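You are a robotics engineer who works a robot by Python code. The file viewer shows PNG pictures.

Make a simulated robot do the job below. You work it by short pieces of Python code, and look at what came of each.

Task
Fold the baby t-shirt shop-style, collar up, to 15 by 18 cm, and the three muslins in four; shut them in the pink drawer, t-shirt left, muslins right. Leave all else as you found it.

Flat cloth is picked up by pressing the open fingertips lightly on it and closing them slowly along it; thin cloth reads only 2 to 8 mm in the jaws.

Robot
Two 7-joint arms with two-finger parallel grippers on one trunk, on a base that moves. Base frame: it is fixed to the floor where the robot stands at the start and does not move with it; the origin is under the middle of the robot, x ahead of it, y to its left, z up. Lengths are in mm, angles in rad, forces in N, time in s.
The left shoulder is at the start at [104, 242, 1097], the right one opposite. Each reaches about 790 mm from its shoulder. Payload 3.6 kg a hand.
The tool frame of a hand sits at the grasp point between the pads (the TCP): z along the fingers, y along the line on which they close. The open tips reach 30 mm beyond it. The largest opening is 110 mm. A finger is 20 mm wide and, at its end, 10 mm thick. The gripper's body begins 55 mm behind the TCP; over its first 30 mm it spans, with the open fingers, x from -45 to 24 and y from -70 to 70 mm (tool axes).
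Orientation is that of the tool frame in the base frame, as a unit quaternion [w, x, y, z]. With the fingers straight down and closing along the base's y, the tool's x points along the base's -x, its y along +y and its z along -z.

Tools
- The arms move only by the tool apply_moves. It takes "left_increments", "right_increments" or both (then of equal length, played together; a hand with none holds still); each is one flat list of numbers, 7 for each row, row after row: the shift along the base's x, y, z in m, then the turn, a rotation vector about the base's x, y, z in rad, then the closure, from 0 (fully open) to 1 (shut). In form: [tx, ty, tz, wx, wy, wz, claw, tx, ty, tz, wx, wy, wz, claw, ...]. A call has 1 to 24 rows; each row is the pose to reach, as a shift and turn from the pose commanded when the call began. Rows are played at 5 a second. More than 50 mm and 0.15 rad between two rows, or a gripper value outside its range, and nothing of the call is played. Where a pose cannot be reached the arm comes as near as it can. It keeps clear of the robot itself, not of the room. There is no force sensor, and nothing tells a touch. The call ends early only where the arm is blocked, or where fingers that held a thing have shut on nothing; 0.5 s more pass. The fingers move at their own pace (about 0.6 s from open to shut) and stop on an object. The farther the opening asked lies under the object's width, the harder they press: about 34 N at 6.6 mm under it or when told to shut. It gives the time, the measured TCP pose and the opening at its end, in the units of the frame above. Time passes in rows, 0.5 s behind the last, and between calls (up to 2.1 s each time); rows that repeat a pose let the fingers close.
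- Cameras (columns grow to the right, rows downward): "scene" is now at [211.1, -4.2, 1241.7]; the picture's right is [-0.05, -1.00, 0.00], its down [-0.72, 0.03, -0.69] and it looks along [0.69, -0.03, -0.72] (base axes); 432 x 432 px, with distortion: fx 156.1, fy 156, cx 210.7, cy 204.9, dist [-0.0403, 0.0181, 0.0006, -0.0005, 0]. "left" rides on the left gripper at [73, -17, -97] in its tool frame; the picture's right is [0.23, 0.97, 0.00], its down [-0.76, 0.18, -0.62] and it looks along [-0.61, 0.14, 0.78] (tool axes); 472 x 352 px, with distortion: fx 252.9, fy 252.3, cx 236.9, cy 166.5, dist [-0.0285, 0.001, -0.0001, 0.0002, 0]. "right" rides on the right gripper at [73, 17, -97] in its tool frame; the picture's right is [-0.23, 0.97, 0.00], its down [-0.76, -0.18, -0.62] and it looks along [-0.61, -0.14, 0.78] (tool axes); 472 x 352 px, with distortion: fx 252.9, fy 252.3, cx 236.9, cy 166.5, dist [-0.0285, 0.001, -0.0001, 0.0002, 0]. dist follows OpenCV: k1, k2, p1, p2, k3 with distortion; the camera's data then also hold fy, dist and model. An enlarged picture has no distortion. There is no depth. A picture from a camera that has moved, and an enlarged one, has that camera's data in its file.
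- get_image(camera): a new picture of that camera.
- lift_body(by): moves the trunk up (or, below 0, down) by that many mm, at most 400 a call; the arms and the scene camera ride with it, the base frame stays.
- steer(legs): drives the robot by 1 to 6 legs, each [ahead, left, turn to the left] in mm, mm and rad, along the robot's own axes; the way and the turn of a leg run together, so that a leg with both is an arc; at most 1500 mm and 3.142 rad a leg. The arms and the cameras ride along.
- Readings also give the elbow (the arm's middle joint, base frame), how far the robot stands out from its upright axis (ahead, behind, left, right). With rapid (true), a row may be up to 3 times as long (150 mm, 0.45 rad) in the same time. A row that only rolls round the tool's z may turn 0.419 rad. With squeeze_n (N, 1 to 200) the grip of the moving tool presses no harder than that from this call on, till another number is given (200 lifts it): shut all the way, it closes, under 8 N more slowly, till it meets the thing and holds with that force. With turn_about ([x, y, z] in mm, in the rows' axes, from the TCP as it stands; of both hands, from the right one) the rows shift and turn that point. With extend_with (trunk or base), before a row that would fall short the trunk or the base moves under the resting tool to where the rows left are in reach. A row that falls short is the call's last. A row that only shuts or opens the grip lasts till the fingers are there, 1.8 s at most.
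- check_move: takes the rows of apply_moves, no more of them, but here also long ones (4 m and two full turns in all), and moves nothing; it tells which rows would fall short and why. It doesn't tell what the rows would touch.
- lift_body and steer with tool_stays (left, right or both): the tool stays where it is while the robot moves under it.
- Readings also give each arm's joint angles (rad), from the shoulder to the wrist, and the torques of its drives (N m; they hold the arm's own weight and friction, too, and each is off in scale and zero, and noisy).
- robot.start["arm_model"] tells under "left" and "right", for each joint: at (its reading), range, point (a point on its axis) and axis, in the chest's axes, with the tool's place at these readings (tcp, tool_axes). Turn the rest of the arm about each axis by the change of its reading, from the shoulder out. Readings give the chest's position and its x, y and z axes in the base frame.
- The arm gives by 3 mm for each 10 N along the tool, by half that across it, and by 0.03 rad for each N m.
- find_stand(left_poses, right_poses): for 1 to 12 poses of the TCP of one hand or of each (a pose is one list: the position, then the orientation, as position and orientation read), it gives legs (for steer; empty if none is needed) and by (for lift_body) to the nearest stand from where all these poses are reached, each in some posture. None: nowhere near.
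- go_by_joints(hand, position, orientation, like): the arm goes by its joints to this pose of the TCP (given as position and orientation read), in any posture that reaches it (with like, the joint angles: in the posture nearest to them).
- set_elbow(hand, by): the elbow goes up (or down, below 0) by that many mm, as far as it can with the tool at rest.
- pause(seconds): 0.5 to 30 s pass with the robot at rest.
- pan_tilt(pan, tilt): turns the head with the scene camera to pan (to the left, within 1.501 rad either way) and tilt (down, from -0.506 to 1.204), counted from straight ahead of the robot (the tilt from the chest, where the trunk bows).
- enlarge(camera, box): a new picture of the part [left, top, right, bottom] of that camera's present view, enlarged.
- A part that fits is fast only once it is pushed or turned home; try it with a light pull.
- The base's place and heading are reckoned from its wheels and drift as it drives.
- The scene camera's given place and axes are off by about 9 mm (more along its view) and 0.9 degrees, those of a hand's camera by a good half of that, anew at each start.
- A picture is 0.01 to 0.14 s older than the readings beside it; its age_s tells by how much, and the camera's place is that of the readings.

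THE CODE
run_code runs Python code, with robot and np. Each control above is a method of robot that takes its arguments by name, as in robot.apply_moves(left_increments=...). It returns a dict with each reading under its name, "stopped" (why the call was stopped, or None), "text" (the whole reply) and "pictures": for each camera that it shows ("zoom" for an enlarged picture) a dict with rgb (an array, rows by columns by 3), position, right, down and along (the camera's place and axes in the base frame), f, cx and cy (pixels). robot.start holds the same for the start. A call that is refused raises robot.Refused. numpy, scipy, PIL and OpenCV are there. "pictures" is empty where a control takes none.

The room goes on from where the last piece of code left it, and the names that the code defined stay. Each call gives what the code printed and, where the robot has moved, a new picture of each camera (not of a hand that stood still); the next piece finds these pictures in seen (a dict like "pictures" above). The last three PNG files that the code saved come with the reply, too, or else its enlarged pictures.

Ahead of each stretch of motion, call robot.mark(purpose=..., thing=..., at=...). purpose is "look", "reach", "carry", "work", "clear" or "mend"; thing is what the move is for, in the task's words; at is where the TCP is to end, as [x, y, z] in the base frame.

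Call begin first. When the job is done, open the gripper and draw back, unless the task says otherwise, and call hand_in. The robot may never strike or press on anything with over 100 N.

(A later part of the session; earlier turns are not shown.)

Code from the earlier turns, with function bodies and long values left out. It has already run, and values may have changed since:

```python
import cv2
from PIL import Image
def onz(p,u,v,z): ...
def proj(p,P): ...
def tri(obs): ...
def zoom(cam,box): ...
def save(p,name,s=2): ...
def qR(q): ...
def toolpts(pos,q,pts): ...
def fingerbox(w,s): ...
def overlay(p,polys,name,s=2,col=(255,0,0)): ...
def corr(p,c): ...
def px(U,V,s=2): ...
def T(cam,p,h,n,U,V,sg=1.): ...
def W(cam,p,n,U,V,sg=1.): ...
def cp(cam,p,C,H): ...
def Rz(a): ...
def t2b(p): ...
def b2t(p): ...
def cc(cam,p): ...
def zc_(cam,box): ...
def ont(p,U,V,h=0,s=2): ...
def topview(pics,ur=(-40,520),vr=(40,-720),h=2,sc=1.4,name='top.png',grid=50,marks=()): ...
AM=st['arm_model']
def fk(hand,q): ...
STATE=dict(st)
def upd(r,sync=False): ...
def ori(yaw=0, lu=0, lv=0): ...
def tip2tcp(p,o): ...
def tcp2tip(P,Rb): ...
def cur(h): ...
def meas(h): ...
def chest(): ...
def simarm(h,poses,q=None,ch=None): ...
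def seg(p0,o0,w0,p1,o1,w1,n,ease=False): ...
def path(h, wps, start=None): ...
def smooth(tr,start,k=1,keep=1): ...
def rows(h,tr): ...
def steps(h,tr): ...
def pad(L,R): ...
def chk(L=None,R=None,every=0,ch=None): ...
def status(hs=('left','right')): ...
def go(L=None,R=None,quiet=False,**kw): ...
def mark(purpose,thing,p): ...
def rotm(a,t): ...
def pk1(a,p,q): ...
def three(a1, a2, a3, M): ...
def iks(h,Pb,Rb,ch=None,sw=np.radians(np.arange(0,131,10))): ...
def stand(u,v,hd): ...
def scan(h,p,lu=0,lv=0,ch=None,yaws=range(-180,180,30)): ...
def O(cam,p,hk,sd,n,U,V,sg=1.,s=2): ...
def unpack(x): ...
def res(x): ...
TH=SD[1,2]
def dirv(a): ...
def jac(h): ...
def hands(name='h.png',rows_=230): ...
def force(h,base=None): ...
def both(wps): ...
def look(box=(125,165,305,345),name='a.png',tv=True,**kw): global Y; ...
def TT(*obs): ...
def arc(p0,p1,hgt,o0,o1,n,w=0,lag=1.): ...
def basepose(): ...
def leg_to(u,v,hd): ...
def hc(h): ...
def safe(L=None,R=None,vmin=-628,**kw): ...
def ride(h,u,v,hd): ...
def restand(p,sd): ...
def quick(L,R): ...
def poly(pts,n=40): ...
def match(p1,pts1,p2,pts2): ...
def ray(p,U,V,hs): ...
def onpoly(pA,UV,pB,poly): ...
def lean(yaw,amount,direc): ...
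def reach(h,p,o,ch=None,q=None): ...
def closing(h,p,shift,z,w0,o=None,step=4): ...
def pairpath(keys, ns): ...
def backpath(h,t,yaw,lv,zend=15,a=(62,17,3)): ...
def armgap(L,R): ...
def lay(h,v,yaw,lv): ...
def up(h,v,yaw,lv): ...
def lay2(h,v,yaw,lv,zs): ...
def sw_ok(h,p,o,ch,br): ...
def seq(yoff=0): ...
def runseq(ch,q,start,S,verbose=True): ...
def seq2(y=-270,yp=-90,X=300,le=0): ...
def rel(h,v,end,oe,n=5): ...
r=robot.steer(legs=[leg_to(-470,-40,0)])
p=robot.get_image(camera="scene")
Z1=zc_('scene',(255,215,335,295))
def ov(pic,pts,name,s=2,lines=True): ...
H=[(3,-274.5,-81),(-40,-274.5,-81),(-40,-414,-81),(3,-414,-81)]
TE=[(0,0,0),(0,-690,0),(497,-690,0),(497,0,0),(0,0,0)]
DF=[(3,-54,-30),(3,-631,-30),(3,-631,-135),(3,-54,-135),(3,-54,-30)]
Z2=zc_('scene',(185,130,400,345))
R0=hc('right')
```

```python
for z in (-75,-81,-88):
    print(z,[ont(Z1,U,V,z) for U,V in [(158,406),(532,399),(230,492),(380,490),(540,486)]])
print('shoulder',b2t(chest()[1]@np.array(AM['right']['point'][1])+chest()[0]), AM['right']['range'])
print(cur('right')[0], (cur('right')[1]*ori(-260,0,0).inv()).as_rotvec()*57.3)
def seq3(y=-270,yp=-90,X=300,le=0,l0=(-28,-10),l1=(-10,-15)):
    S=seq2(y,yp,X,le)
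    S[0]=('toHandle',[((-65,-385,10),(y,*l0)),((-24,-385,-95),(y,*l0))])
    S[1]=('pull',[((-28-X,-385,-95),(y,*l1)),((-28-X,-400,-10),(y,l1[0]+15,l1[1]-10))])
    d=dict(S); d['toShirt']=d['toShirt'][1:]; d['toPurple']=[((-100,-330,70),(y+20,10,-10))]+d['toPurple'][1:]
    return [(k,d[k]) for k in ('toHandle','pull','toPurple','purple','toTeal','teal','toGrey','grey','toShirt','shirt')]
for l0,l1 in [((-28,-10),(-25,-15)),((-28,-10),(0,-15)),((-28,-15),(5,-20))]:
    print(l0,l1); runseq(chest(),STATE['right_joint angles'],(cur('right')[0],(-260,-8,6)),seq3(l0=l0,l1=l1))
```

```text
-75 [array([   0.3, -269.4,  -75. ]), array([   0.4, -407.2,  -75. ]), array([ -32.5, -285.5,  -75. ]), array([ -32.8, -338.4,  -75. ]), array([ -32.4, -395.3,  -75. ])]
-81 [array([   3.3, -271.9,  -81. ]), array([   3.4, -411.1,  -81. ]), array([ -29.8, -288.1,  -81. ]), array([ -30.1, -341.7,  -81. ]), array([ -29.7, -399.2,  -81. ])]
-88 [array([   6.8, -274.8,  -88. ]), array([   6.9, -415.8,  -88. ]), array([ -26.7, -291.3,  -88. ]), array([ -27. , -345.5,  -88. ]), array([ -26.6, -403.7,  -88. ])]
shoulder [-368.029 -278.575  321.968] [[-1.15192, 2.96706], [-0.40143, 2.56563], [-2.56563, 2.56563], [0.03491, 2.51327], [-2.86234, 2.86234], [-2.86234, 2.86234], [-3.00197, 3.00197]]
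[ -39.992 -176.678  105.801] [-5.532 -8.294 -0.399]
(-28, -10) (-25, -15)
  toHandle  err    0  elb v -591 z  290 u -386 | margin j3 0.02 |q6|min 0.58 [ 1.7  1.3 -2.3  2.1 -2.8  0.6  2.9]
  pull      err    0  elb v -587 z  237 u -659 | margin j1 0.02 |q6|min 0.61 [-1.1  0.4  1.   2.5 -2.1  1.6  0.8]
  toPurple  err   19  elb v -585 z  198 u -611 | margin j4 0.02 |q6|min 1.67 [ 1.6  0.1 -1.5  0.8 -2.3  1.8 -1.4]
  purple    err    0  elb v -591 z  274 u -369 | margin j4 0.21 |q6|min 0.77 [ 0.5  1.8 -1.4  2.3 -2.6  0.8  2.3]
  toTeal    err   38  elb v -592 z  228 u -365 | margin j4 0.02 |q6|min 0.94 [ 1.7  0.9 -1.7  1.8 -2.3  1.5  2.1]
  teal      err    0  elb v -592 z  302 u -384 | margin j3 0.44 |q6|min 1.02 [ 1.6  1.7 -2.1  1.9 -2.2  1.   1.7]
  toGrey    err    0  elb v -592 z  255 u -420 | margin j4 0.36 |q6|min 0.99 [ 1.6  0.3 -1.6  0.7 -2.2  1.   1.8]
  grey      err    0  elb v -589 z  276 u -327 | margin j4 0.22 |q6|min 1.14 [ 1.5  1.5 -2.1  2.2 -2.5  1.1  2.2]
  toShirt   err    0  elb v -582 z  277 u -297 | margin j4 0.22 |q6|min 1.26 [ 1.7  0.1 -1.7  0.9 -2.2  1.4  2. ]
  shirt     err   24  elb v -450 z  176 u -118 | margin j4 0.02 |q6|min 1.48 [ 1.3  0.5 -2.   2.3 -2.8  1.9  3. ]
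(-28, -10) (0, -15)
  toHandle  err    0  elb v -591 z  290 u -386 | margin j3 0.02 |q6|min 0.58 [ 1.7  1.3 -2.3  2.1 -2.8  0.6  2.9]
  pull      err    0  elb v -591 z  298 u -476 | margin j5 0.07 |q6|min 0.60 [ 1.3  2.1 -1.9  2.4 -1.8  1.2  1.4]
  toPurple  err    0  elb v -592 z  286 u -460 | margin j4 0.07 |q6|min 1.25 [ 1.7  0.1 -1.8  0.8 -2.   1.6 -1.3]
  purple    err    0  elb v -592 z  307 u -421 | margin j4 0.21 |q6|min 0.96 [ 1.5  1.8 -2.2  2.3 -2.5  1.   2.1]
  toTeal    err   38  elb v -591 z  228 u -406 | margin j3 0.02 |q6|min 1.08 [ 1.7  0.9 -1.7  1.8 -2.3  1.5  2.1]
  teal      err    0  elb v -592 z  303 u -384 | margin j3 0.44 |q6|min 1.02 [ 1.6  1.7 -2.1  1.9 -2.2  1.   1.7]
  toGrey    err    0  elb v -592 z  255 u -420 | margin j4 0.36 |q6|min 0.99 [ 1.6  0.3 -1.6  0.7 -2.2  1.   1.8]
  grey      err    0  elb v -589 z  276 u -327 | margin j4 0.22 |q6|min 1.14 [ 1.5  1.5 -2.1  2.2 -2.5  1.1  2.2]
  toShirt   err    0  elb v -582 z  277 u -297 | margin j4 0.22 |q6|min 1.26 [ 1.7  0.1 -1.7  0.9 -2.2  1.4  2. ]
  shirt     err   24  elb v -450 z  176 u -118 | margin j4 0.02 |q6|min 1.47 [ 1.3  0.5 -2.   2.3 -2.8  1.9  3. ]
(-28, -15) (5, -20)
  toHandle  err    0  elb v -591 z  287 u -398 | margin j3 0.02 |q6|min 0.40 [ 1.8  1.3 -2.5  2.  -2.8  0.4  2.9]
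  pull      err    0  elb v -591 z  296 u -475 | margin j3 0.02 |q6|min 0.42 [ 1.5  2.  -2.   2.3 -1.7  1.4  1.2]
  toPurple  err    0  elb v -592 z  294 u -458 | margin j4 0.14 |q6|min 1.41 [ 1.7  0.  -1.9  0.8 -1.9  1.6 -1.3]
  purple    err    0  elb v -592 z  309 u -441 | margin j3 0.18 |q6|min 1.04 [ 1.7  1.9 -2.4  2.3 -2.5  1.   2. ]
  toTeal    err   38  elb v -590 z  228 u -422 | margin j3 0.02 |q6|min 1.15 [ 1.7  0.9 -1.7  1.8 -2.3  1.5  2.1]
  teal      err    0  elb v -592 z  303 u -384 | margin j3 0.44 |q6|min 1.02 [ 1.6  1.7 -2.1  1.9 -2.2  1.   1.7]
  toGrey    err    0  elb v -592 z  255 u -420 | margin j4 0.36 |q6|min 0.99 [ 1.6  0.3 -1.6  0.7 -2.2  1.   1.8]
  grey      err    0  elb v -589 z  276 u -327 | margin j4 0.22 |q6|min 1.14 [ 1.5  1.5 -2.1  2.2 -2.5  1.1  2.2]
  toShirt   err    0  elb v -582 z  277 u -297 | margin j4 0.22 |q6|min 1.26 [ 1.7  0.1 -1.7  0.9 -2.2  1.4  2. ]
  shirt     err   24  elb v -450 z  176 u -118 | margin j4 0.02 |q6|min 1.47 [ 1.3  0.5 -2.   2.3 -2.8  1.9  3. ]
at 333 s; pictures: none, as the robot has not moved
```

```python
ch=chest(); q0=np.array(STATE['right_joint angles'])
pA=(-85,-385,40); eA=(-270,-25,-8)
s=simarm('right',[tip2tcp(np.array(pA,float),ori(*eA))],q=[1.9,1.1,-1.9,2.1,0.6,-1.0,-0.3]); qA=s[-1][0]; print(qA.round(2),s[-1][1].round(),s[-1][3])
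def jtrace(h,qa,qb,n=10):
    cpos,cR=chest()
    for t in np.linspace(0,1,n+1):
        q=qa*(1-t)+qb*t; p,Rm,pts,axs=fk(h,q); P=cR@p+cpos; Rw=cR@Rm
        cam=[73,17 if h=='right' else -17,-97]
        print('%.1f'%t,'tip',b2t(P+Rw@[0,0,30]).round(),'cam',b2t(P+Rw@cam).round(),'elb',b2t(cR@pts[3]+cpos).round(),'wr',b2t(cR@pts[5]+cpos).round())
jtrace('right',q0,qA)
for l0,l1 in [((-28,-10),(0,-15)),((-28,-10),(5,-12))]:
    S=seq3(yp=-450,l0=l0,l1=l1); S[2]=('toPurple',[((-100,-330,70),(-300,10,-10))]+S[2][1][1:])
    print(l0,l1); runseq(ch,qA,(pA,eA),S)
```

```text
[ 1.89  1.77 -2.02  2.49  1.32 -1.12 -0.39] [-397. -590.  307.] 0.044619369924022365
0.0 tip [ -41. -177.  106.] cam [ -64. -239.  238.] elb [-109. -425.  422.] wr [ -72. -155.  323.]
0.1 tip [ -91. -150.  100.] cam [ -66. -244.  211.] elb [-124. -456.  406.] wr [ -68. -187.  316.]
0.2 tip [-122. -116.  121.] cam [ -73. -237.  190.] elb [-143. -485.  390.] wr [ -68. -218.  308.]
0.3 tip [-123.  -88.  158.] cam [ -74. -225.  182.] elb [-165. -512.  374.] wr [ -71. -248.  299.]
0.4 tip [-94. -78. 198.] cam [ -64. -222.  184.] elb [-191. -535.  359.] wr [ -78. -278.  289.]
0.5 tip [-45. -98. 223.] cam [ -46. -241.  188.] elb [-221. -554.  345.] wr [ -87. -306.  279.]
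0.6 tip [   5. -145.  222.] cam [ -33. -282.  184.] elb [-253. -570.  333.] wr [-100. -332.  269.]
0.7 tip [  36. -212.  193.] cam [ -38. -338.  172.] elb [-287. -581.  323.] wr [-116. -356.  260.]
0.8 tip [  32. -284.  143.] cam [ -64. -395.  156.] elb [-323. -589.  315.] wr [-135. -378.  251.]
0.9 tip [ -11. -346.   86.] cam [-106. -442.  144.] elb [-360. -592.  310.] wr [-155. -398.  244.]
1.0 tip [ -85. -385.   40.] cam [-152. -474.  137.] elb [-397. -590.  307.] wr [-178. -415.  237.]
(-28, -10) (0, -15)
  toHandle  err    0  elb v -591 z  292 u -388 | margin j4 0.07 |q6|min 0.59 [ 1.7  1.3 -2.3  2.1  0.6 -0.6 -0. ]
  pull      err    0  elb v -591 z  295 u -470 | margin j4 0.08 |q6|min 0.61 [ 1.2  2.1 -1.9  2.4  2.  -1.2 -1.1]
  toPurple  err    0  elb v -592 z  280 u -452 | margin j7 0.02 |q6|min 1.20 [ 1.7  0.1 -1.7  0.8  2.1 -1.6  2.8]
  purple    err    0  elb v -592 z  300 u -404 | margin j7 0.02 |q6|min 0.89 [ 1.2  1.8 -2.   2.3  1.1 -0.9 -0.5]
  toTeal    err   38  elb v -592 z  296 u -392 | margin j3 0.02 |q6|min 0.83 [ 2.2  0.6 -2.5  1.8  1.8 -0.9 -0.3]
  teal      err    0  elb v -591 z  256 u -407 | margin j3 0.02 |q6|min 0.94 [ 2.1  1.7 -2.5  1.9  1.5 -1.1 -0.9]
  toGrey    err    0  elb v -591 z  277 u -429 | margin j3 0.13 |q6|min 0.87 [ 1.7  0.3 -1.9  0.7  1.7 -0.9 -0.8]
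  grey      err    0  elb v -589 z  302 u -325 | margin j3 0.10 |q6|min 0.97 [ 1.8  1.4 -2.5  2.2  1.3 -1.1 -0.3]
  toShirt   err    0  elb v -580 z  306 u -282 | margin j3 0.14 |q6|min 1.17 [ 1.8  0.1 -2.   0.9  2.  -1.2 -0.3]
  shirt     err    0  elb v -419 z  263 u -104 | margin j4 0.02 |q6|min 1.25 [ 1.7  0.1 -2.5  2.4  1.3 -1.4  1.3]
(-28, -10) (5, -12)
  toHandle  err    0  elb v -591 z  292 u -388 | margin j4 0.07 |q6|min 0.59 [ 1.7  1.3 -2.3  2.1  0.6 -0.6 -0. ]
  pull      err    0  elb v -591 z  296 u -467 | margin j4 0.07 |q6|min 0.62 [ 1.4  2.  -1.9  2.4  2.  -1.4 -0.9]
  toPurple  err    0  elb v -592 z  295 u -447 | margin j4 0.08 |q6|min 1.39 [ 1.7  0.  -1.9  0.8  2.2 -1.6  2.8]
  purple    err    0  elb v -592 z  317 u -404 | margin j7 0.02 |q6|min 0.89 [ 1.2  1.8 -2.   2.3  1.1 -0.9 -0.5]
  toTeal    err   38  elb v -592 z  297 u -393 | margin j3 0.02 |q6|min 0.83 [ 2.2  0.6 -2.5  1.8  1.8 -0.9 -0.3]
  teal      err    0  elb v -591 z  256 u -407 | margin j3 0.02 |q6|min 0.94 [ 2.1  1.7 -2.5  1.9  1.5 -1.1 -0.9]
  toGrey    err    0  elb v -591 z  277 u -429 | margin j3 0.13 |q6|min 0.87 [ 1.7  0.3 -1.9  0.7  1.7 -0.9 -0.8]
  grey      err    0  elb v -589 z  302 u -325 | margin j3 0.10 |q6|min 0.97 [ 1.8  1.4 -2.5  2.2  1.3 -1.1 -0.3]
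  toShirt   err    0  elb v -580 z  306 u -282 | margin j3 0.14 |q6|min 1.17 [ 1.8  0.1 -2.   0.9  2.  -1.2 -0.3]
  shirt     err    0  elb v -419 z  263 u -104 | margin j4 0.02 |q6|min 1.25 [ 1.7  0.1 -2.5  2.4  1.3 -1.4  1.3]
at 333 s; pictures: none, as the robot has not moved
```

```python
for l0 in [(-28,-10),(-24,-5),(-22,0),(-25,-15)]:
    R=path('right',[((-70,-360,60),ori(-270,-15,-5),26,5),((-62,-385,-15),ori(-270,*l0),26,3),((-24,-385,-95),ori(-270,*l0),26,4),((-330,-385,-95),ori(-270,3,-15),10,10)])
    print(l0,robot.check_move(right_increments=rows('right',R))['text'])
    s=simarm('right',[tip2tcp(p,o) for p,o,w in R]); 
    for i in (4,7,11,14,17,21): print('   ',R[i][0].round(),s[i][0].round(2),s[i][1].round(),round(s[i][3],1))
```

```text
(-28, -10) every row is in reach
    [ -70. -360.   60.] [ 2.34  1.51 -2.33  2.42 -2.29  1.39  2.15] [-320. -588.  325.] 0.1
    [ -62. -385.  -15.] [ 2.18  1.67 -2.53  2.34 -2.58  0.86  2.33] [-367. -591.  295.] 0.1
    [ -24. -385.  -95.] [ 1.74  1.33 -2.35  2.06 -2.84  0.58  2.86] [-270. -575.  295.] 0.1
    [-116. -385.  -95.] [ 1.84  1.53 -2.49  2.23 -2.65  0.66  2.54] [-332. -589.  300.] 0.0
    [-208. -385.  -95.] [ 1.79  1.76 -2.49  2.35 -2.5   0.78  2.19] [-405. -589.  300.] 0.0
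    [-330. -385.  -95.] [ 1.56  1.97 -2.46  2.42 -2.41  0.84  1.92] [-470. -575.  325.] 0.0
(-24, -5) every row is in reach
    [ -70. -360.   60.] [ 2.34  1.51 -2.33  2.42 -2.29  1.39  2.15] [-320. -588.  325.] 0.1
    [ -62. -385.  -15.] [ 2.16  1.56 -2.49  2.35 -2.62  1.01  2.38] [-336. -590.  307.] 0.1
    [ -24. -385.  -95.] [ 1.88  1.23 -2.49  2.07 -2.78  0.71  2.84] [-242. -565.  308.] 0.0
    [-116. -385.  -95.] [ 1.91  1.47 -2.54  2.24 -2.66  0.77  2.55] [-314. -587.  303.] 0.0
    [-208. -385.  -95.] [ 1.85  1.74 -2.54  2.36 -2.53  0.86  2.21] [-398. -589.  297.] 0.0
    [-330. -385.  -95.] [ 1.61  1.99 -2.49  2.42 -2.41  0.87  1.88] [-477. -572.  321.] 0.0
(-22, 0) every row is in reach
    [ -70. -360.   60.] [ 2.34  1.51 -2.33  2.42 -2.29  1.39  2.15] [-320. -588.  325.] 0.1
    [ -62. -385.  -15.] [ 2.14  1.47 -2.48  2.37 -2.68  1.14  2.44] [-309. -586.  317.] 0.0
    [ -24. -385.  -95.] [ 1.86  1.18 -2.45  2.08 -2.78  0.86  2.79] [-227. -558.  307.] 0.0
    [-116. -385.  -95.] [ 1.91  1.41 -2.55  2.26 -2.71  0.87  2.59] [-297. -583.  305.] 0.0
    [-208. -385.  -95.] [ 1.85  1.7  -2.54  2.37 -2.59  0.91  2.26] [-388. -590.  297.] 0.0
    [-330. -385.  -95.] [ 1.61  1.99 -2.49  2.42 -2.41  0.88  1.88] [-478. -572.  321.] 0.0
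(-25, -15) every row is in reach
    [ -70. -360.   60.] [ 2.34  1.51 -2.33  2.42 -2.29  1.39  2.15] [-320. -588.  325.] 0.1
    [ -62. -385.  -15.] [ 2.2   1.69 -2.51  2.28 -2.32  0.81  2.14] [-372. -591.  293.] 0.1
    [ -24. -385.  -95.] [ 1.88  1.31 -2.49  2.   -2.56  0.41  2.74] [-265. -574.  306.] 0.0
    [-116. -385.  -95.] [ 1.92  1.54 -2.55  2.18 -2.41  0.59  2.37] [-335. -589.  301.] 0.0
    [-208. -385.  -95.] [ 1.85  1.78 -2.52  2.32 -2.38  0.78  2.08] [-411. -588.  296.] 0.0
    [-330. -385.  -95.] [ 1.62  2.   -2.5   2.42 -2.41  0.88  1.87] [-480. -571.  320.] 0.0
at 333 s; pictures: scene
```

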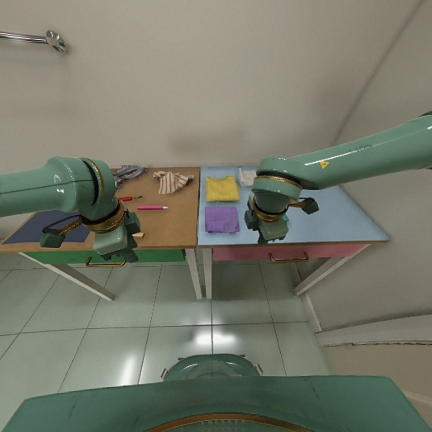

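```python
mark('reach','pink drawer handle',(-25,-385,-92))
oH=ori(-270,-27,-12)
R=path('right',[((-62,-345,70),ori(-268,-17,-6),28,6),((-60,-372,-20),oH,28,4)])
R=smooth(R,cur('right')[0],2,1)
safe(R=R)
R1=hc('right'); H=[(3,-272,-81),(-30,-272,-81),(-30,-411,-81),(3,-411,-81)]
ov(R1,[H,[(0,v,0) for v in range(-200,-500,-30)],[(3,v,-30) for v in range(-200,-500,-30)],[(3,v,-135) for v in range(-200,-500,-30)]],'c.png',lines=False)
```

```text
t 335.2
right tip [ -59.9 -371.5  -20.6] d [ 0.1  0.5 -0.6] rot 0.005 w 27.8 elb [-349. -590.  303.] q [ 1.99  1.6  -2.37  2.33 -2.56  0.8   2.41] tq [ 4.5 -0.8  3.1  3.1 -0.4 -0.2  0.2]
at 335 s; pictures: scene, right, c.png
```

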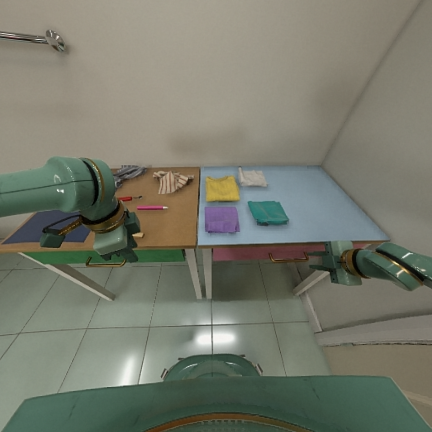

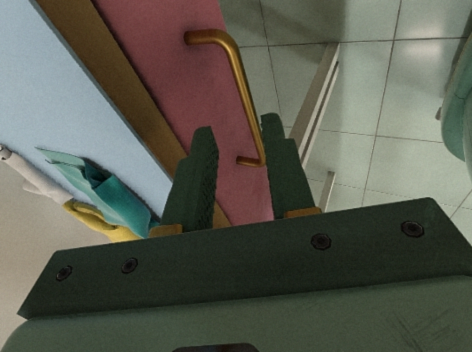

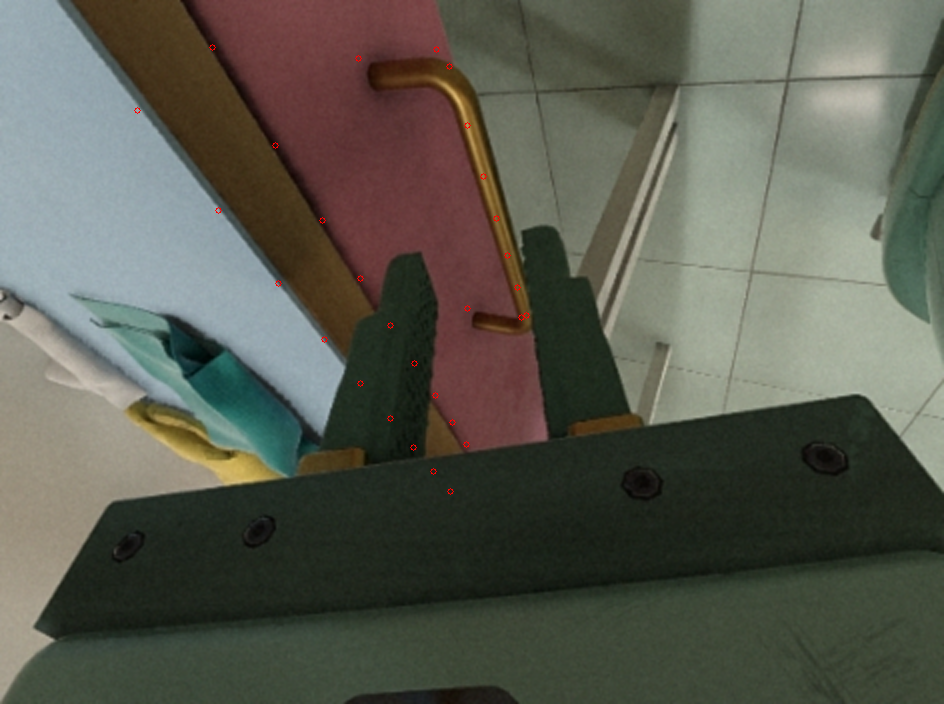

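```python
for z in (-78,-81,-84):
    print(z,[ont(R1,U,V,z) for U,V in [(372,75),(474,321),(470,120),(492,200),(520,305)]])
print(TT((Z1,158,406),(R1,474,321)),TT((Z1,532,399),(R1,372,75)))
print([ont(R1,U,V,0) for U,V in [(55,0),(200,180),(340,355)]])
look(box=(190,150,320,280),ur=(-40,520),vr=(40,-500))
```

```text
-78 [array([  -2.5, -405.9,  -78. ]), array([  -0.4, -264.5,  -78. ]), array([ -36.5, -387.3,  -78. ]), array([ -35.6, -352. ,  -78. ]), array([ -33.3, -285.7,  -78. ])]
-81 [array([   0.1, -404.4,  -81. ]), array([   2.3, -260.1,  -81. ]), array([ -34.6, -385.5,  -81. ]), array([ -33.6, -349.4,  -81. ]), array([ -31.3, -281.8,  -81. ])]
-84 [array([   2.8, -403. ,  -84. ]), array([   5. , -255.7,  -84. ]), array([ -32.6, -383.7,  -84. ]), array([ -31.6, -346.9,  -84. ]), array([ -29.3, -277.9,  -84. ])]
(array([  -1.5, -268.6,  -74.6]), [1.5, 1.5]) (array([  -1.3, -406.7,  -76.4]), [2.2, 2.2])
[array([  -2.3, -463.8,    0. ]), array([  -2.7, -420.2,    0. ]), array([  -1.6, -340.5,    0. ])]
at 335 s; pictures: a.png, top.png
```

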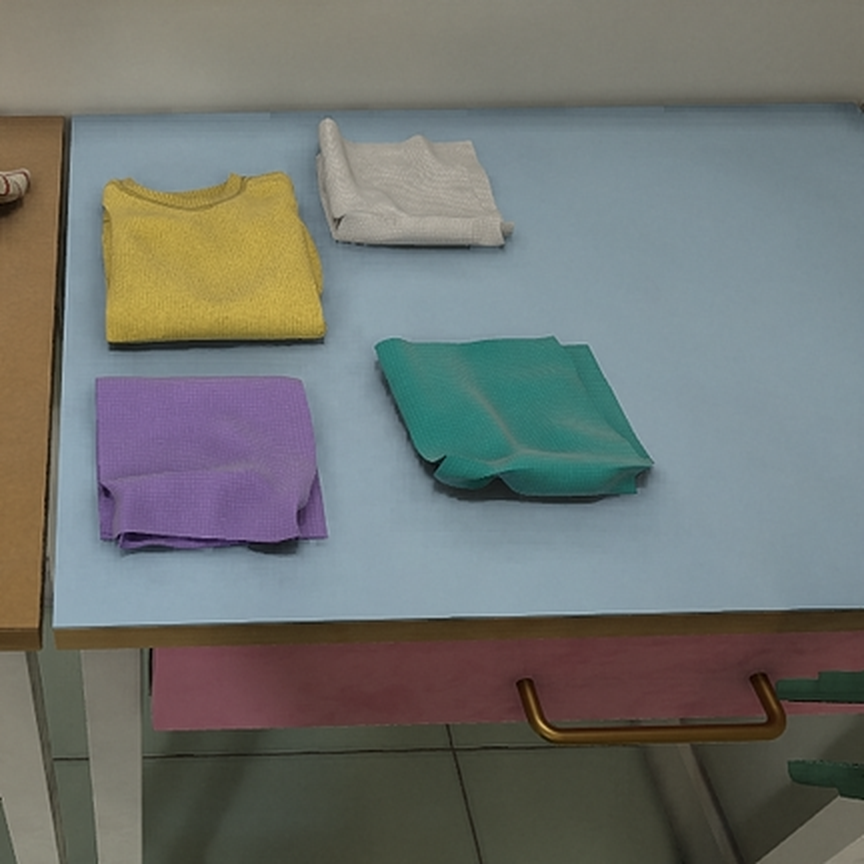

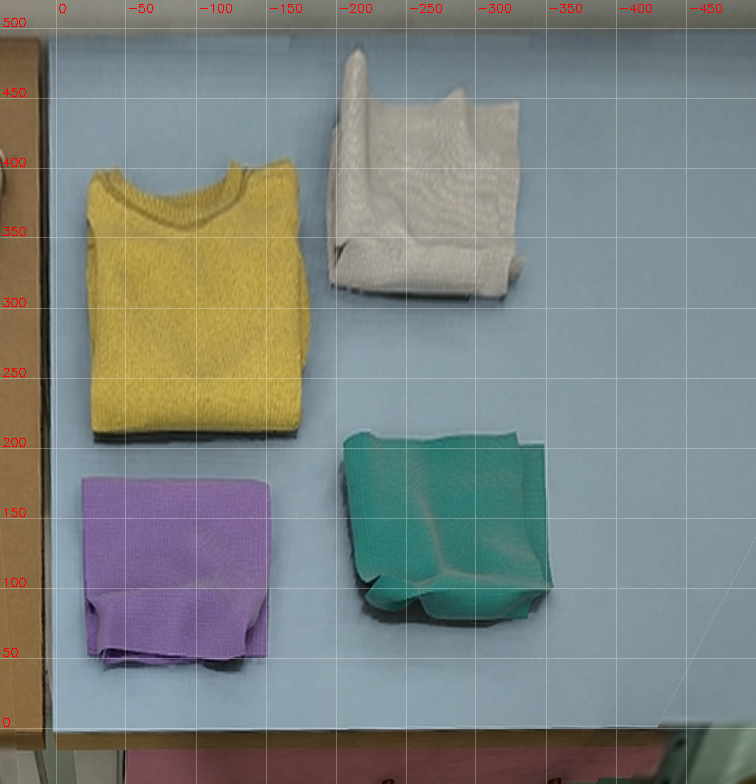

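```python
mark('reach','pink drawer handle',(-29,-366,-90))
R=path('right',[((-40,-367,-66),oH,26,2),((-29,-366,-90),oH,26,2),(None,None,0,1)])
safe(R=R,squeeze_n=30)
R2=hc('right'); save(R2,'c.png')
```

```text
t 337.3
right tip [ -27.9 -365.9  -90. ] d [ 1.1  0.1 -0. ] rot 0.018 w 10.4 elb [-281. -577.  282.] q [ 1.5   1.36 -2.06  2.09 -2.76  0.63  2.71] tq [5.4 3.7 1.8 3.4 0.8 0.  0.6]
at 337 s; pictures: scene, right, c.png
```

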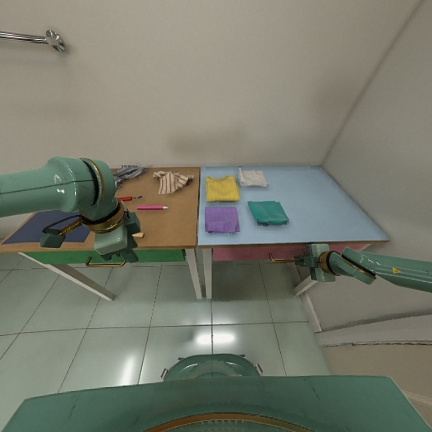

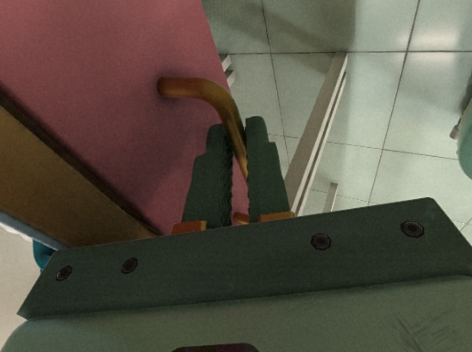

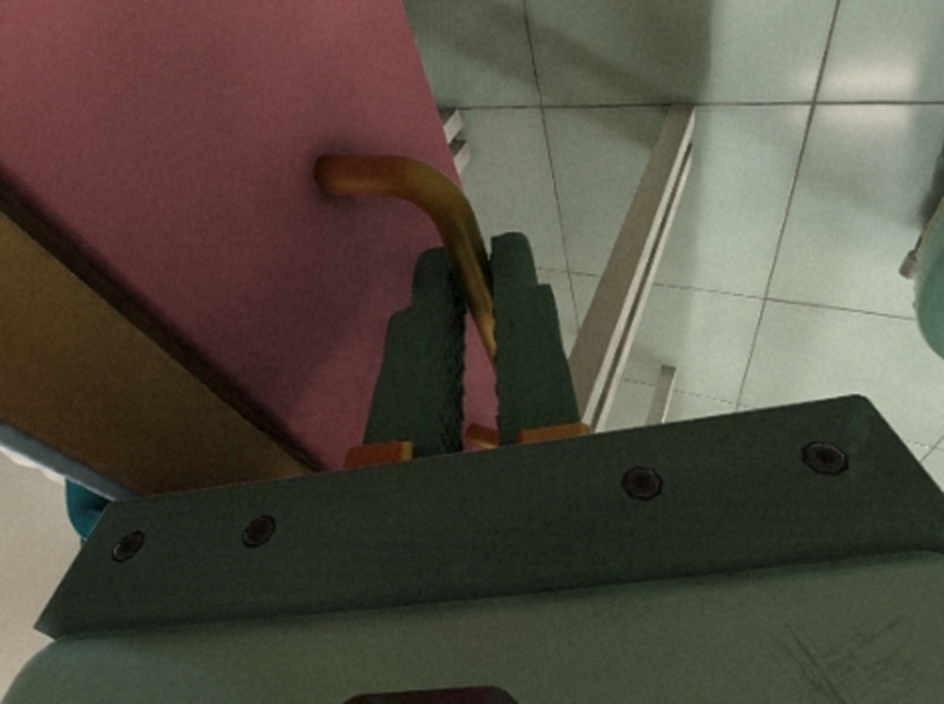

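```python
print(TT((R1,372,75),(R2,320,174)),[ont(R2,U,V,-80) for U,V in [(320,174),(465,235),(485,300)]])
B0=np.array([-34.,-368.5,-79.]); off=oH.inv().apply(cur('right')[0]-B0); print(off)
def pullrow(X,w=0):
    s=np.clip((X-15)/230,0,1); o=ori(-270,-27+s*25,-12); return (B0+[-X,0,0]+o.apply(off),o,w)
R=[pullrow(X) for X in (4,11,22,38,60,85,110,135,158,177,190)]
mark('work','pink drawer',R[-1][0]); safe(R=R)
look(box=(190,170,400,380),tv=False)
```

```text
(array([   5.3, -403.1,  -85.7]), [1.4, 1.4]) [array([  -0.7, -408.4,  -80. ]), array([ -37.4, -392.6,  -80. ]), array([ -36.3, -368.6,  -80. ])]
[-0.002  0.621 12.323]
t 340.1
right tip [-219.1 -364.7  -88. ] d [3.8 1.2 3.1] rot 0.021 w 9.6 elb [-378. -591.  313.] q [ 1.31  1.68 -2.1   2.43 -2.68  0.79  2.43] tq [-4.1  5.2 -2.8  3.4  2.   1.   0.6]
at 340 s; pictures: scene, right, a.png
```

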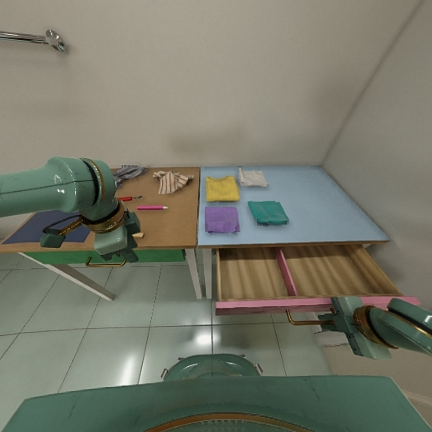

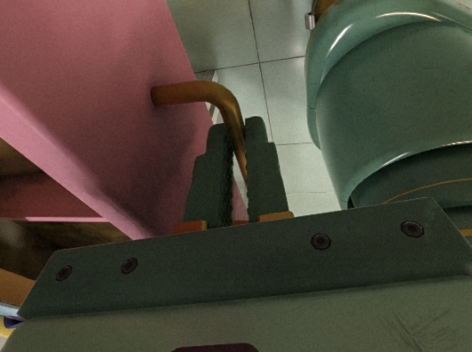

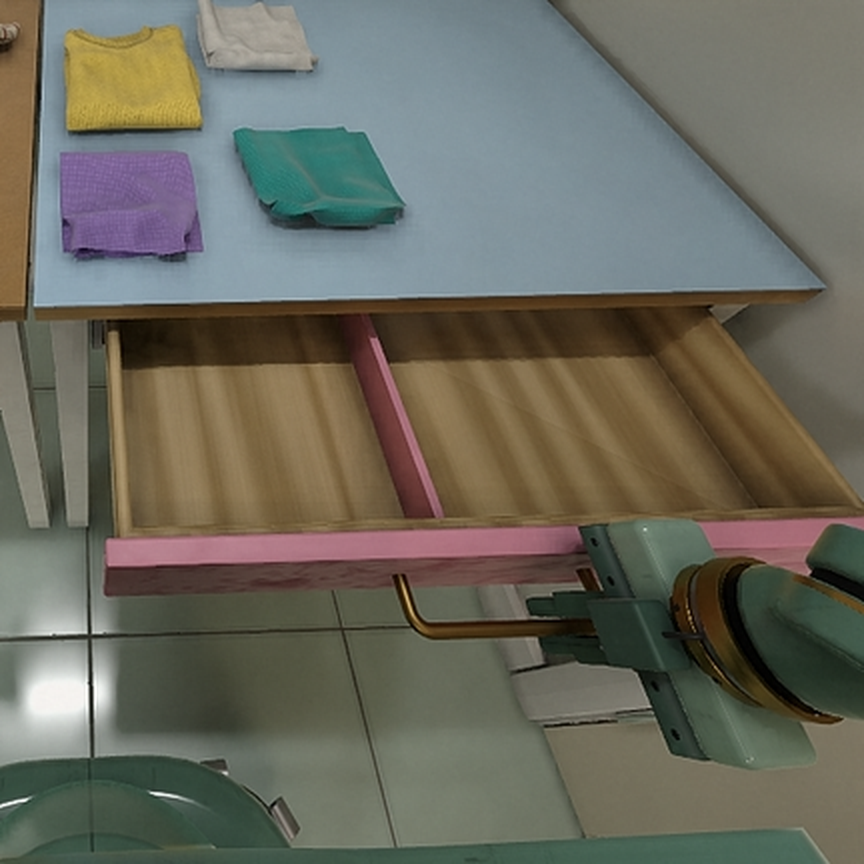

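```python
D1=Y
print('front top',[ont(D1,U,V,-29) for U,V in [(106,567),(106,539),(500,555),(500,528)]])
print('side/divider top', [ont(D1,U,V,-40) for U,V in [(116,530),(128,530),(110,330),(436,516),(443,516),(368,320),(712,310),(860,503)]])
for z in (-115,-125): print('floor',z,[ont(D1,U,V,z) for U,V in [(125,400),(130,515),(407,516),(352,355),(652,353),(757,508)]])
X=190
for Xs in [(203,217,230)]:
    R=[pullrow(x) for x in Xs]; mark('work','pink drawer',pullrow(290)[0]); safe(R=R)
```

```text
front top [array([-185.1,  -52.8,  -29. ]), array([-168.5,  -53.5,  -29. ]), array([-183.3, -325.5,  -29. ]), array([-167.1, -333.4,  -29. ])]
side/divider top [array([-160.6,  -61.3,  -40. ]), array([-160.8,  -70. ,  -40. ]), array([ -3.5, -64.2, -40. ]), array([-156.1, -296.5,  -40. ]), array([-156.2, -301.6,  -40. ]), array([   1.8, -299.1,  -40. ]), array([   5.7, -618.6,  -40. ]), array([-153.6, -614.6,  -40. ])]
floor -115 [array([ -36.1,  -78.9, -115. ]), array([-132.9,  -77. , -115. ]), array([-138. , -309.4, -115. ]), array([   4.4, -308.1, -115. ]), array([   0.7, -608.3, -115. ]), array([-137.7, -607.4, -115. ])]
floor -125 [array([ -32.1,  -79.6, -125. ]), array([-130.4,  -77.7, -125. ]), array([-135.7, -314. , -125. ]), array([   9.2, -312.6, -125. ]), array([   5.4, -617.8, -125. ]), array([-135.3, -616.9, -125. ])]
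t 341.2
right tip [-259.7 -364.6  -87.9] d [4.2 1.4 3.2] rot 0.017 w 9.6 elb [-391. -592.  322.] q [ 1.26  1.73 -2.12  2.48 -2.68  0.8   2.4 ] tq [-4.4  5.6 -2.5  3.7  1.7  0.9  0.4]
at 341 s; pictures: scene, right
```

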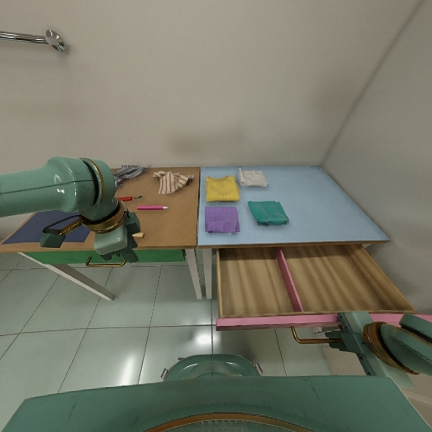

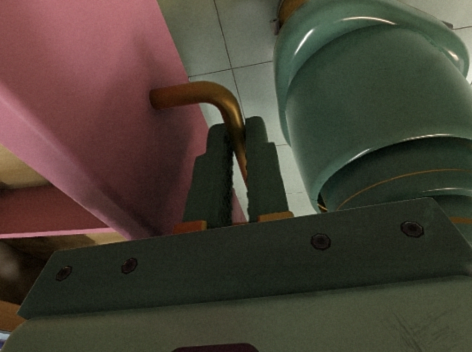

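```python
R3=hc('right'); save(R3,'c.png')
def onv(pic,U,V,v0):
    a=ont(pic,U,V,0.) ; c=b2t(pic['position']); b=ont(pic,U,V,-300.); d=b-c; return (c+d*(v0-c[1])/d[1]).round()
print(b2t(R3['position']))
for U,V in [(600,40),(562,100),(552,180),(560,250),(590,340),(640,415)]: print(U,V,onv(R3,U,V,-70))
look(box=(150,230,430,430),tv=False)
```

```text
[-286.422 -468.745   18.264]
600 40 [-387.  -70. -928.]
562 100 [-308.  -70. -747.]
552 180 [-280.  -70. -547.]
560 250 [-280.  -70. -413.]
590 340 [-299.  -70. -282.]
640 415 [-332.  -70. -196.]
at 341 s; pictures: c.png, a.png
```

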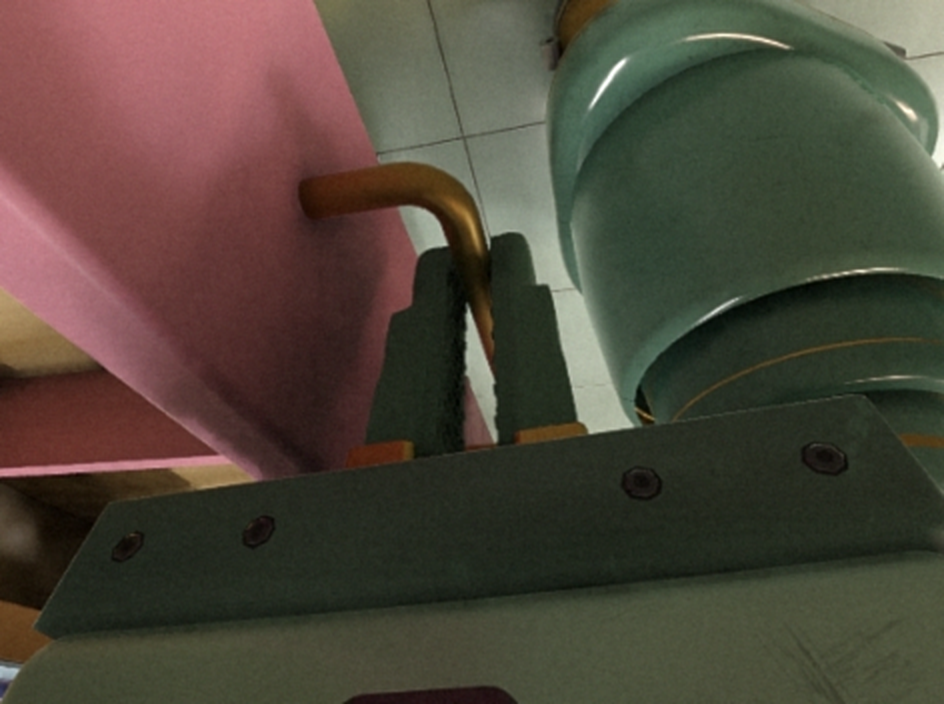

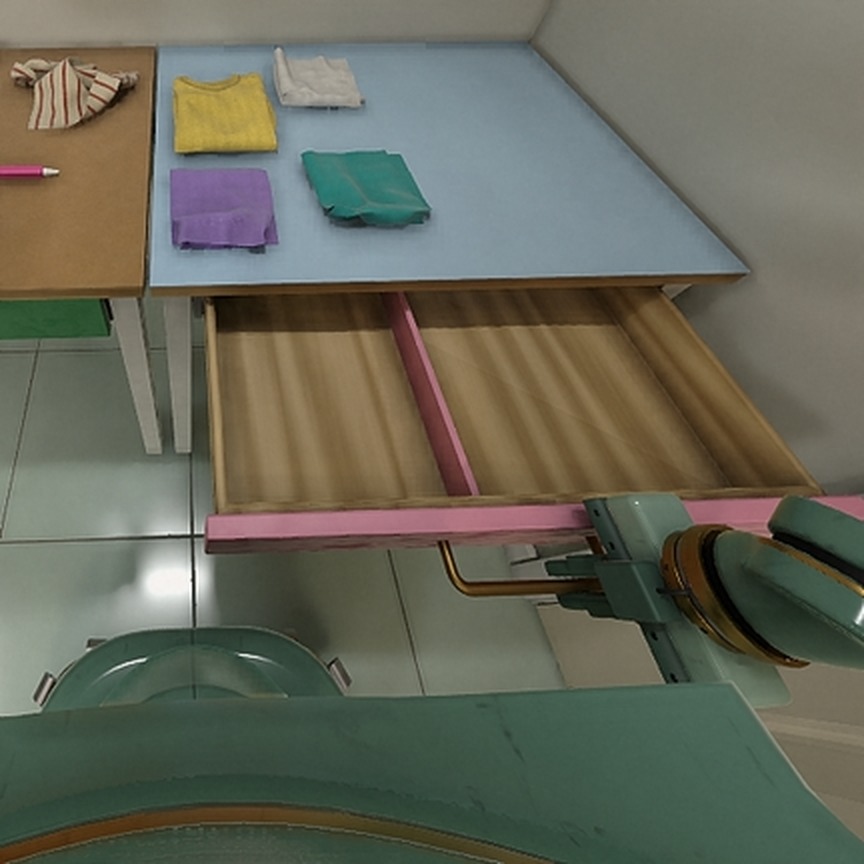

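```python
def pullrow(X,w=0):
    s=np.clip((X-15)/230,0,1); s2=np.clip((X-230)/55,0,1); o=ori(-270,-27+min(s,.935)*25,-12-6.5*s2); return (B0+[-X,0,0]+o.apply(off),o,w)
print(quick(None,[pullrow(x) for x in (240,250,260,270,280,290,300)]))
X=230
for Xs in [(238,246),(254,262),(270,278),(286,294)]:
    safe(R=[pullrow(x) for x in Xs]); X=Xs[-1]
    d=meas('right')[0]-cur('right')[0]
    if d[0]>6.0: print('stiff',d); break
look(box=(150,230,430,430),tv=False)
```

```text
('every row is in reach', (np.float64(-590.0), array([ 1.17,  1.88, -2.29,  2.45, -2.7 ,  0.49,  2.38])))
t 342.0
right tip [-275.6 -363.9  -87.8] d [4.2 1.6 3.1] rot 0.015 w 9.6 elb [-402. -590.  329.] q [ 1.23  1.77 -2.14  2.48 -2.69  0.73  2.4 ] tq [-5.4  6.2 -2.8  2.4  1.5  1.   0.4]
t 342.7
right tip [-291.6 -363.5  -87.6] d [4.3 1.6 3.3] rot 0.016 w 9.6 elb [-413. -588.  337.] q [ 1.2   1.81 -2.17  2.48 -2.68  0.65  2.39] tq [-6.1  6.3 -3.4  2.6  1.2  1.   0.5]
t 343.5
right tip [-307.5 -362.7  -87.4] d [4.3 2.  3.3] rot 0.018 w 9.6 elb [-422. -586.  345.] q [ 1.17  1.84 -2.2   2.47 -2.66  0.55  2.37] tq [-6.2  7.  -3.2  0.8  0.9  1.2  0.5]
t 344.1
right tip [-324.1 -362.7  -87.3] d [3.8 1.9 3.4] rot 0.014 w 9.6 elb [-435. -584.  349.] q [ 1.19  1.88 -2.27  2.47 -2.66  0.51  2.33] tq [-6.5  5.8 -2.8  0.4  1.   1.3  0.4]
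at 344 s; pictures: scene, right, a.png
```

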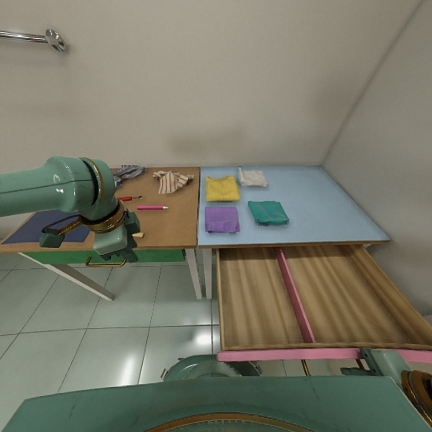

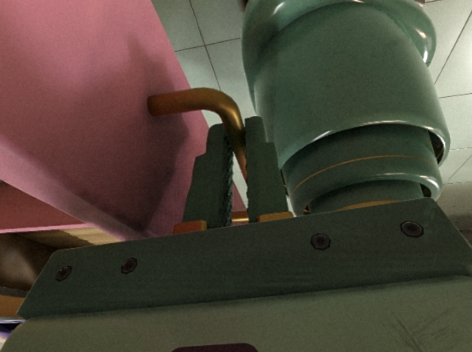

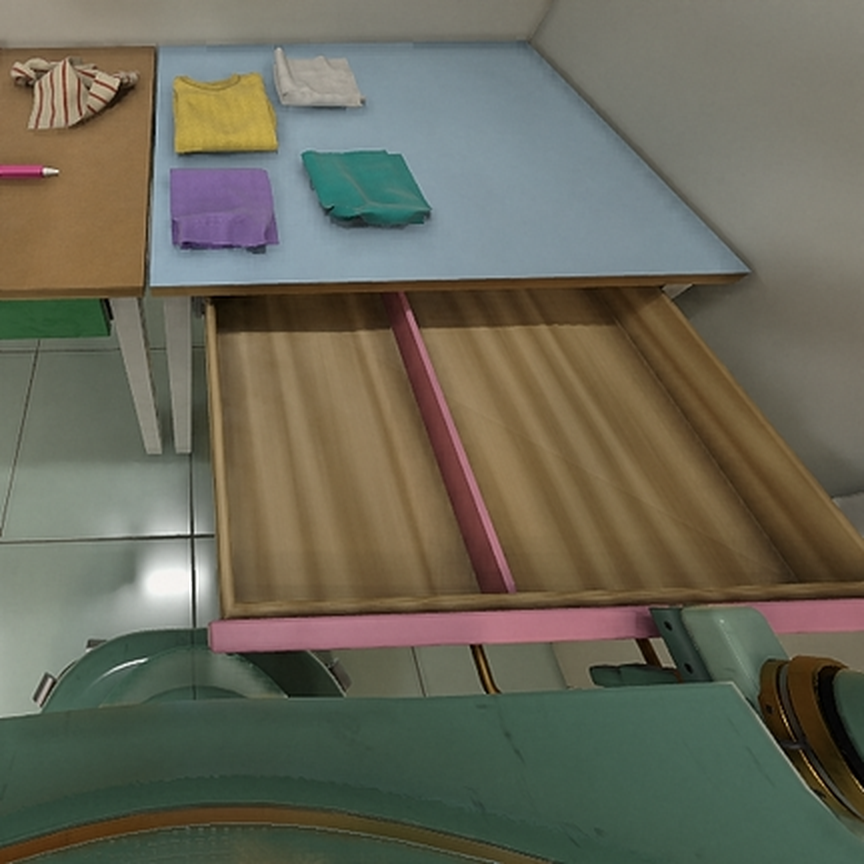

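```python
D2=Y
D3=zc_('scene',(340,280,432,372)); save(D3,'a.png')
D4=zc_('scene',(270,300,340,370)); save(D4,'b.png')
R4=hc('right'); save(R4,'c.png')
```

```text
at 344 s; pictures: a.png, b.png, c.png
```

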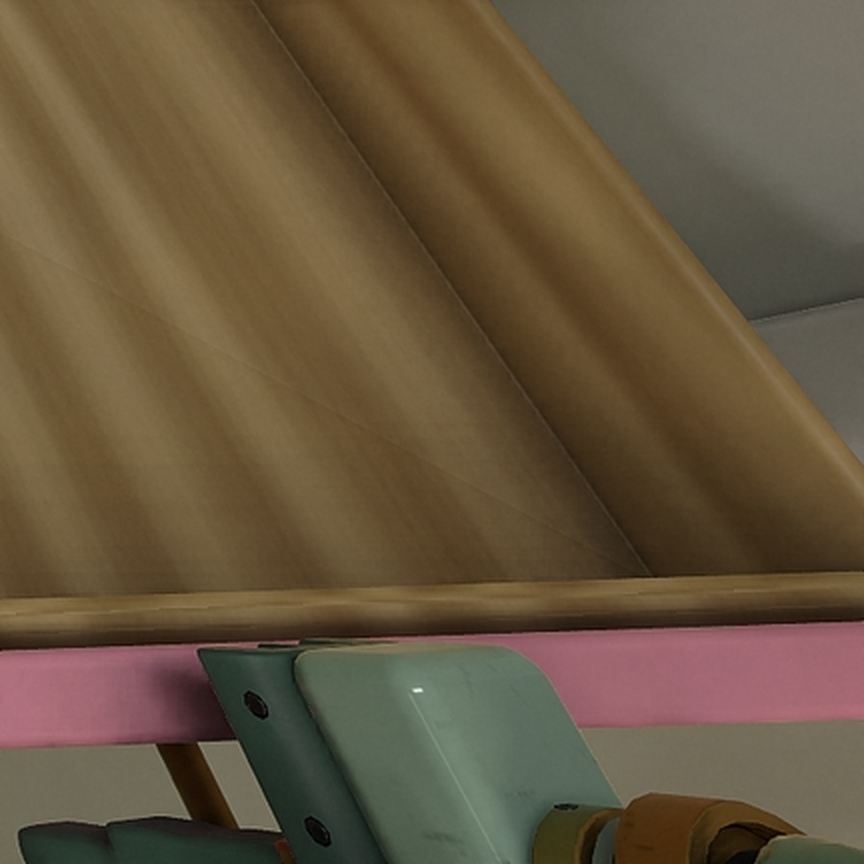

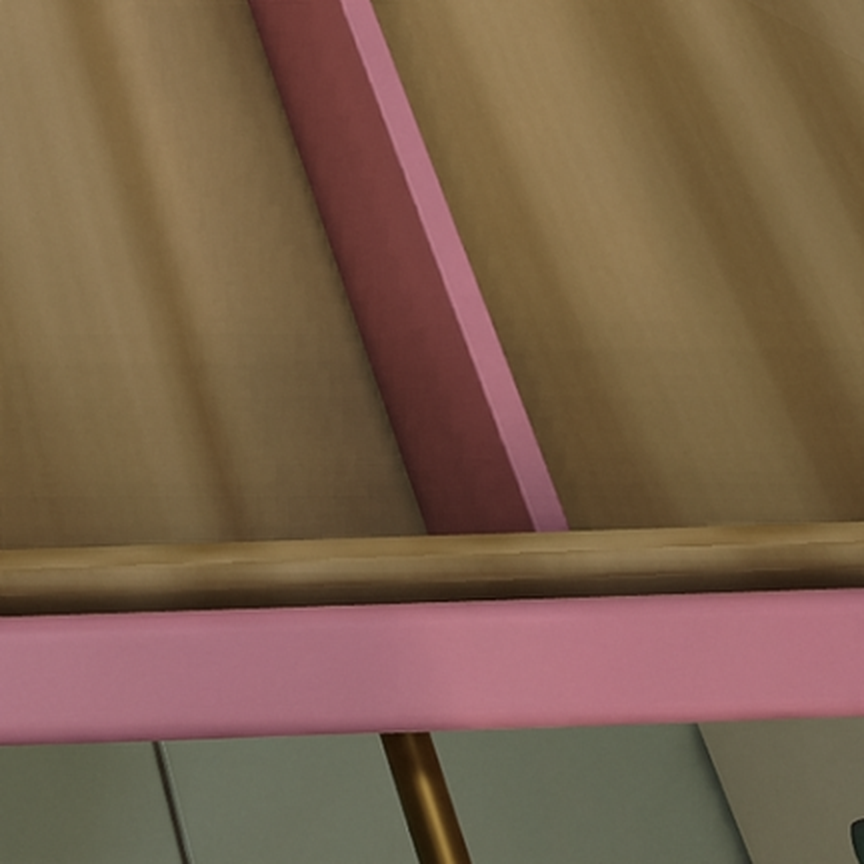

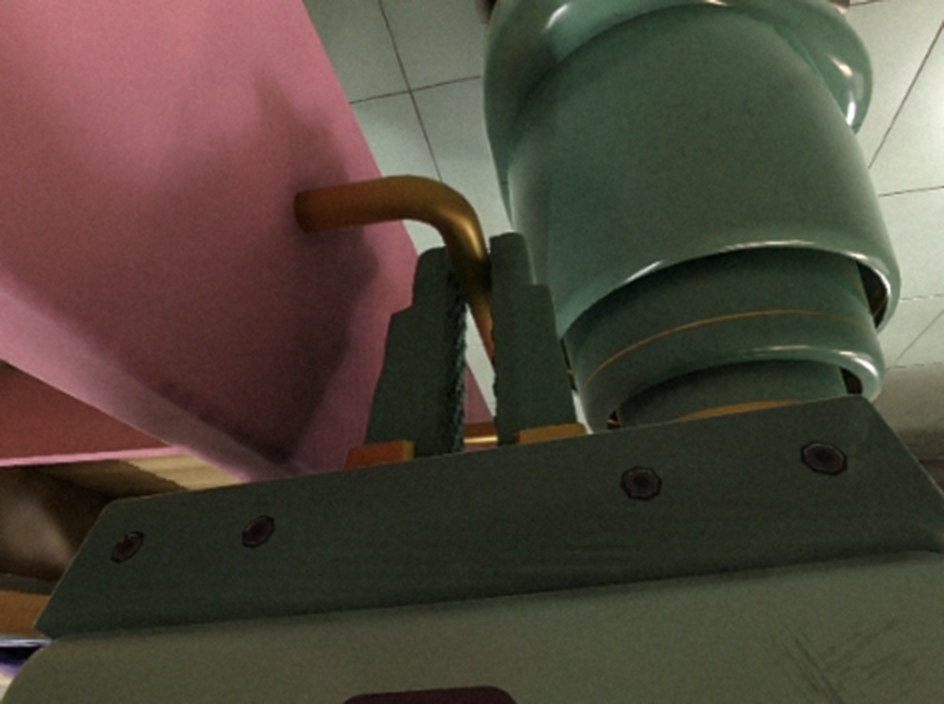

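```python
D5=zc_('scene',(200,300,270,370)); save(D5,'a.png')
for z in (-35,-40,-45): print('right outer top',z,[ont(D3,U,V,z) for U,V in [(493,0),(860,462)]],'front wall inner top',ont(D4,300,540,z),ont(D4,300,605,z))
for z in (-110,-115,-120,-125): print('floor',z,[ont(D3,U,V,z) for U,V in [(255,0),(650,573)]],'divider foot',[ont(D4,U,V,z) for U,V in [(248,0),(428,533)]])
for z in (-45,-55,-65,-75): print('div top',z,[ont(D4,U,V,z) for U,V in [(342,0),(372,0),(536,530),(568,530)]])
print(b2t(D4['position']))
print([onv(R4,U,V,-300) for U,V in [(0,458),(160,447),(0,467)]])
```

```text
right outer top -35 [array([-115.2, -613.3,  -35. ]), array([-238.7, -613. ,  -35. ])] front wall inner top [-263.3 -245.5  -35. ] [-272.9 -241.7  -35. ]
right outer top -40 [array([-113.6, -618.9,  -40. ]), array([-238.3, -618.6,  -40. ])] front wall inner top [-263.2 -247.6  -40. ] [-272.8 -243.7  -40. ]
right outer top -45 [array([-112. , -624.5,  -45. ]), array([-237.9, -624.2,  -45. ])] front wall inner top [-263.  -249.6  -45. ] [-272.8 -245.6  -45. ]
floor -110 [array([ -89.6, -604.3, -110. ]), array([-258.1, -604.8, -110. ])] divider foot [array([-151.7, -305.6, -110. ]), array([-260.5, -306.3, -110. ])]
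floor -115 [array([ -88. , -609.1, -115. ]), array([-257.9, -609.6, -115. ])] divider foot [array([-150.6, -307.8, -115. ]), array([-260.3, -308.6, -115. ])]
floor -120 [array([ -86.4, -613.9, -120. ]), array([-257.7, -614.4, -120. ])] divider foot [array([-149.5, -310.1, -120. ]), array([-260.2, -310.8, -120. ])]
floor -125 [array([ -84.8, -618.7, -125. ]), array([-257.6, -619.3, -125. ])] divider foot [array([-148.5, -312.4, -125. ]), array([-260. , -313.1, -125. ])]
div top -45 [array([-166.1, -299. ,  -45. ]), array([-166.2, -306.3,  -45. ]), array([-262.4, -299.4,  -45. ]), array([-262.5, -306. ,  -45. ])]
div top -55 [array([-163.9, -304. ,  -55. ]), array([-164.1, -311.4,  -55. ]), array([-262.1, -304.4,  -55. ]), array([-262.2, -311.2,  -55. ])]
div top -65 [array([-161.8, -309. ,  -65. ]), array([-161.9, -316.6,  -65. ]), array([-261.8, -309.4,  -65. ]), array([-261.9, -316.3,  -65. ])]
div top -75 [array([-159.6, -313.9,  -75. ]), array([-159.8, -321.7,  -75. ]), array([-261.5, -314.3,  -75. ]), array([-261.6, -321.4,  -75. ])]
[-278.359  -37.287  480.19 ]
[array([ -73., -300.,  -67.]), array([-166., -300.,  -67.]), array([ -75., -300.,  -63.])]
at 344 s; pictures: a.png
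```

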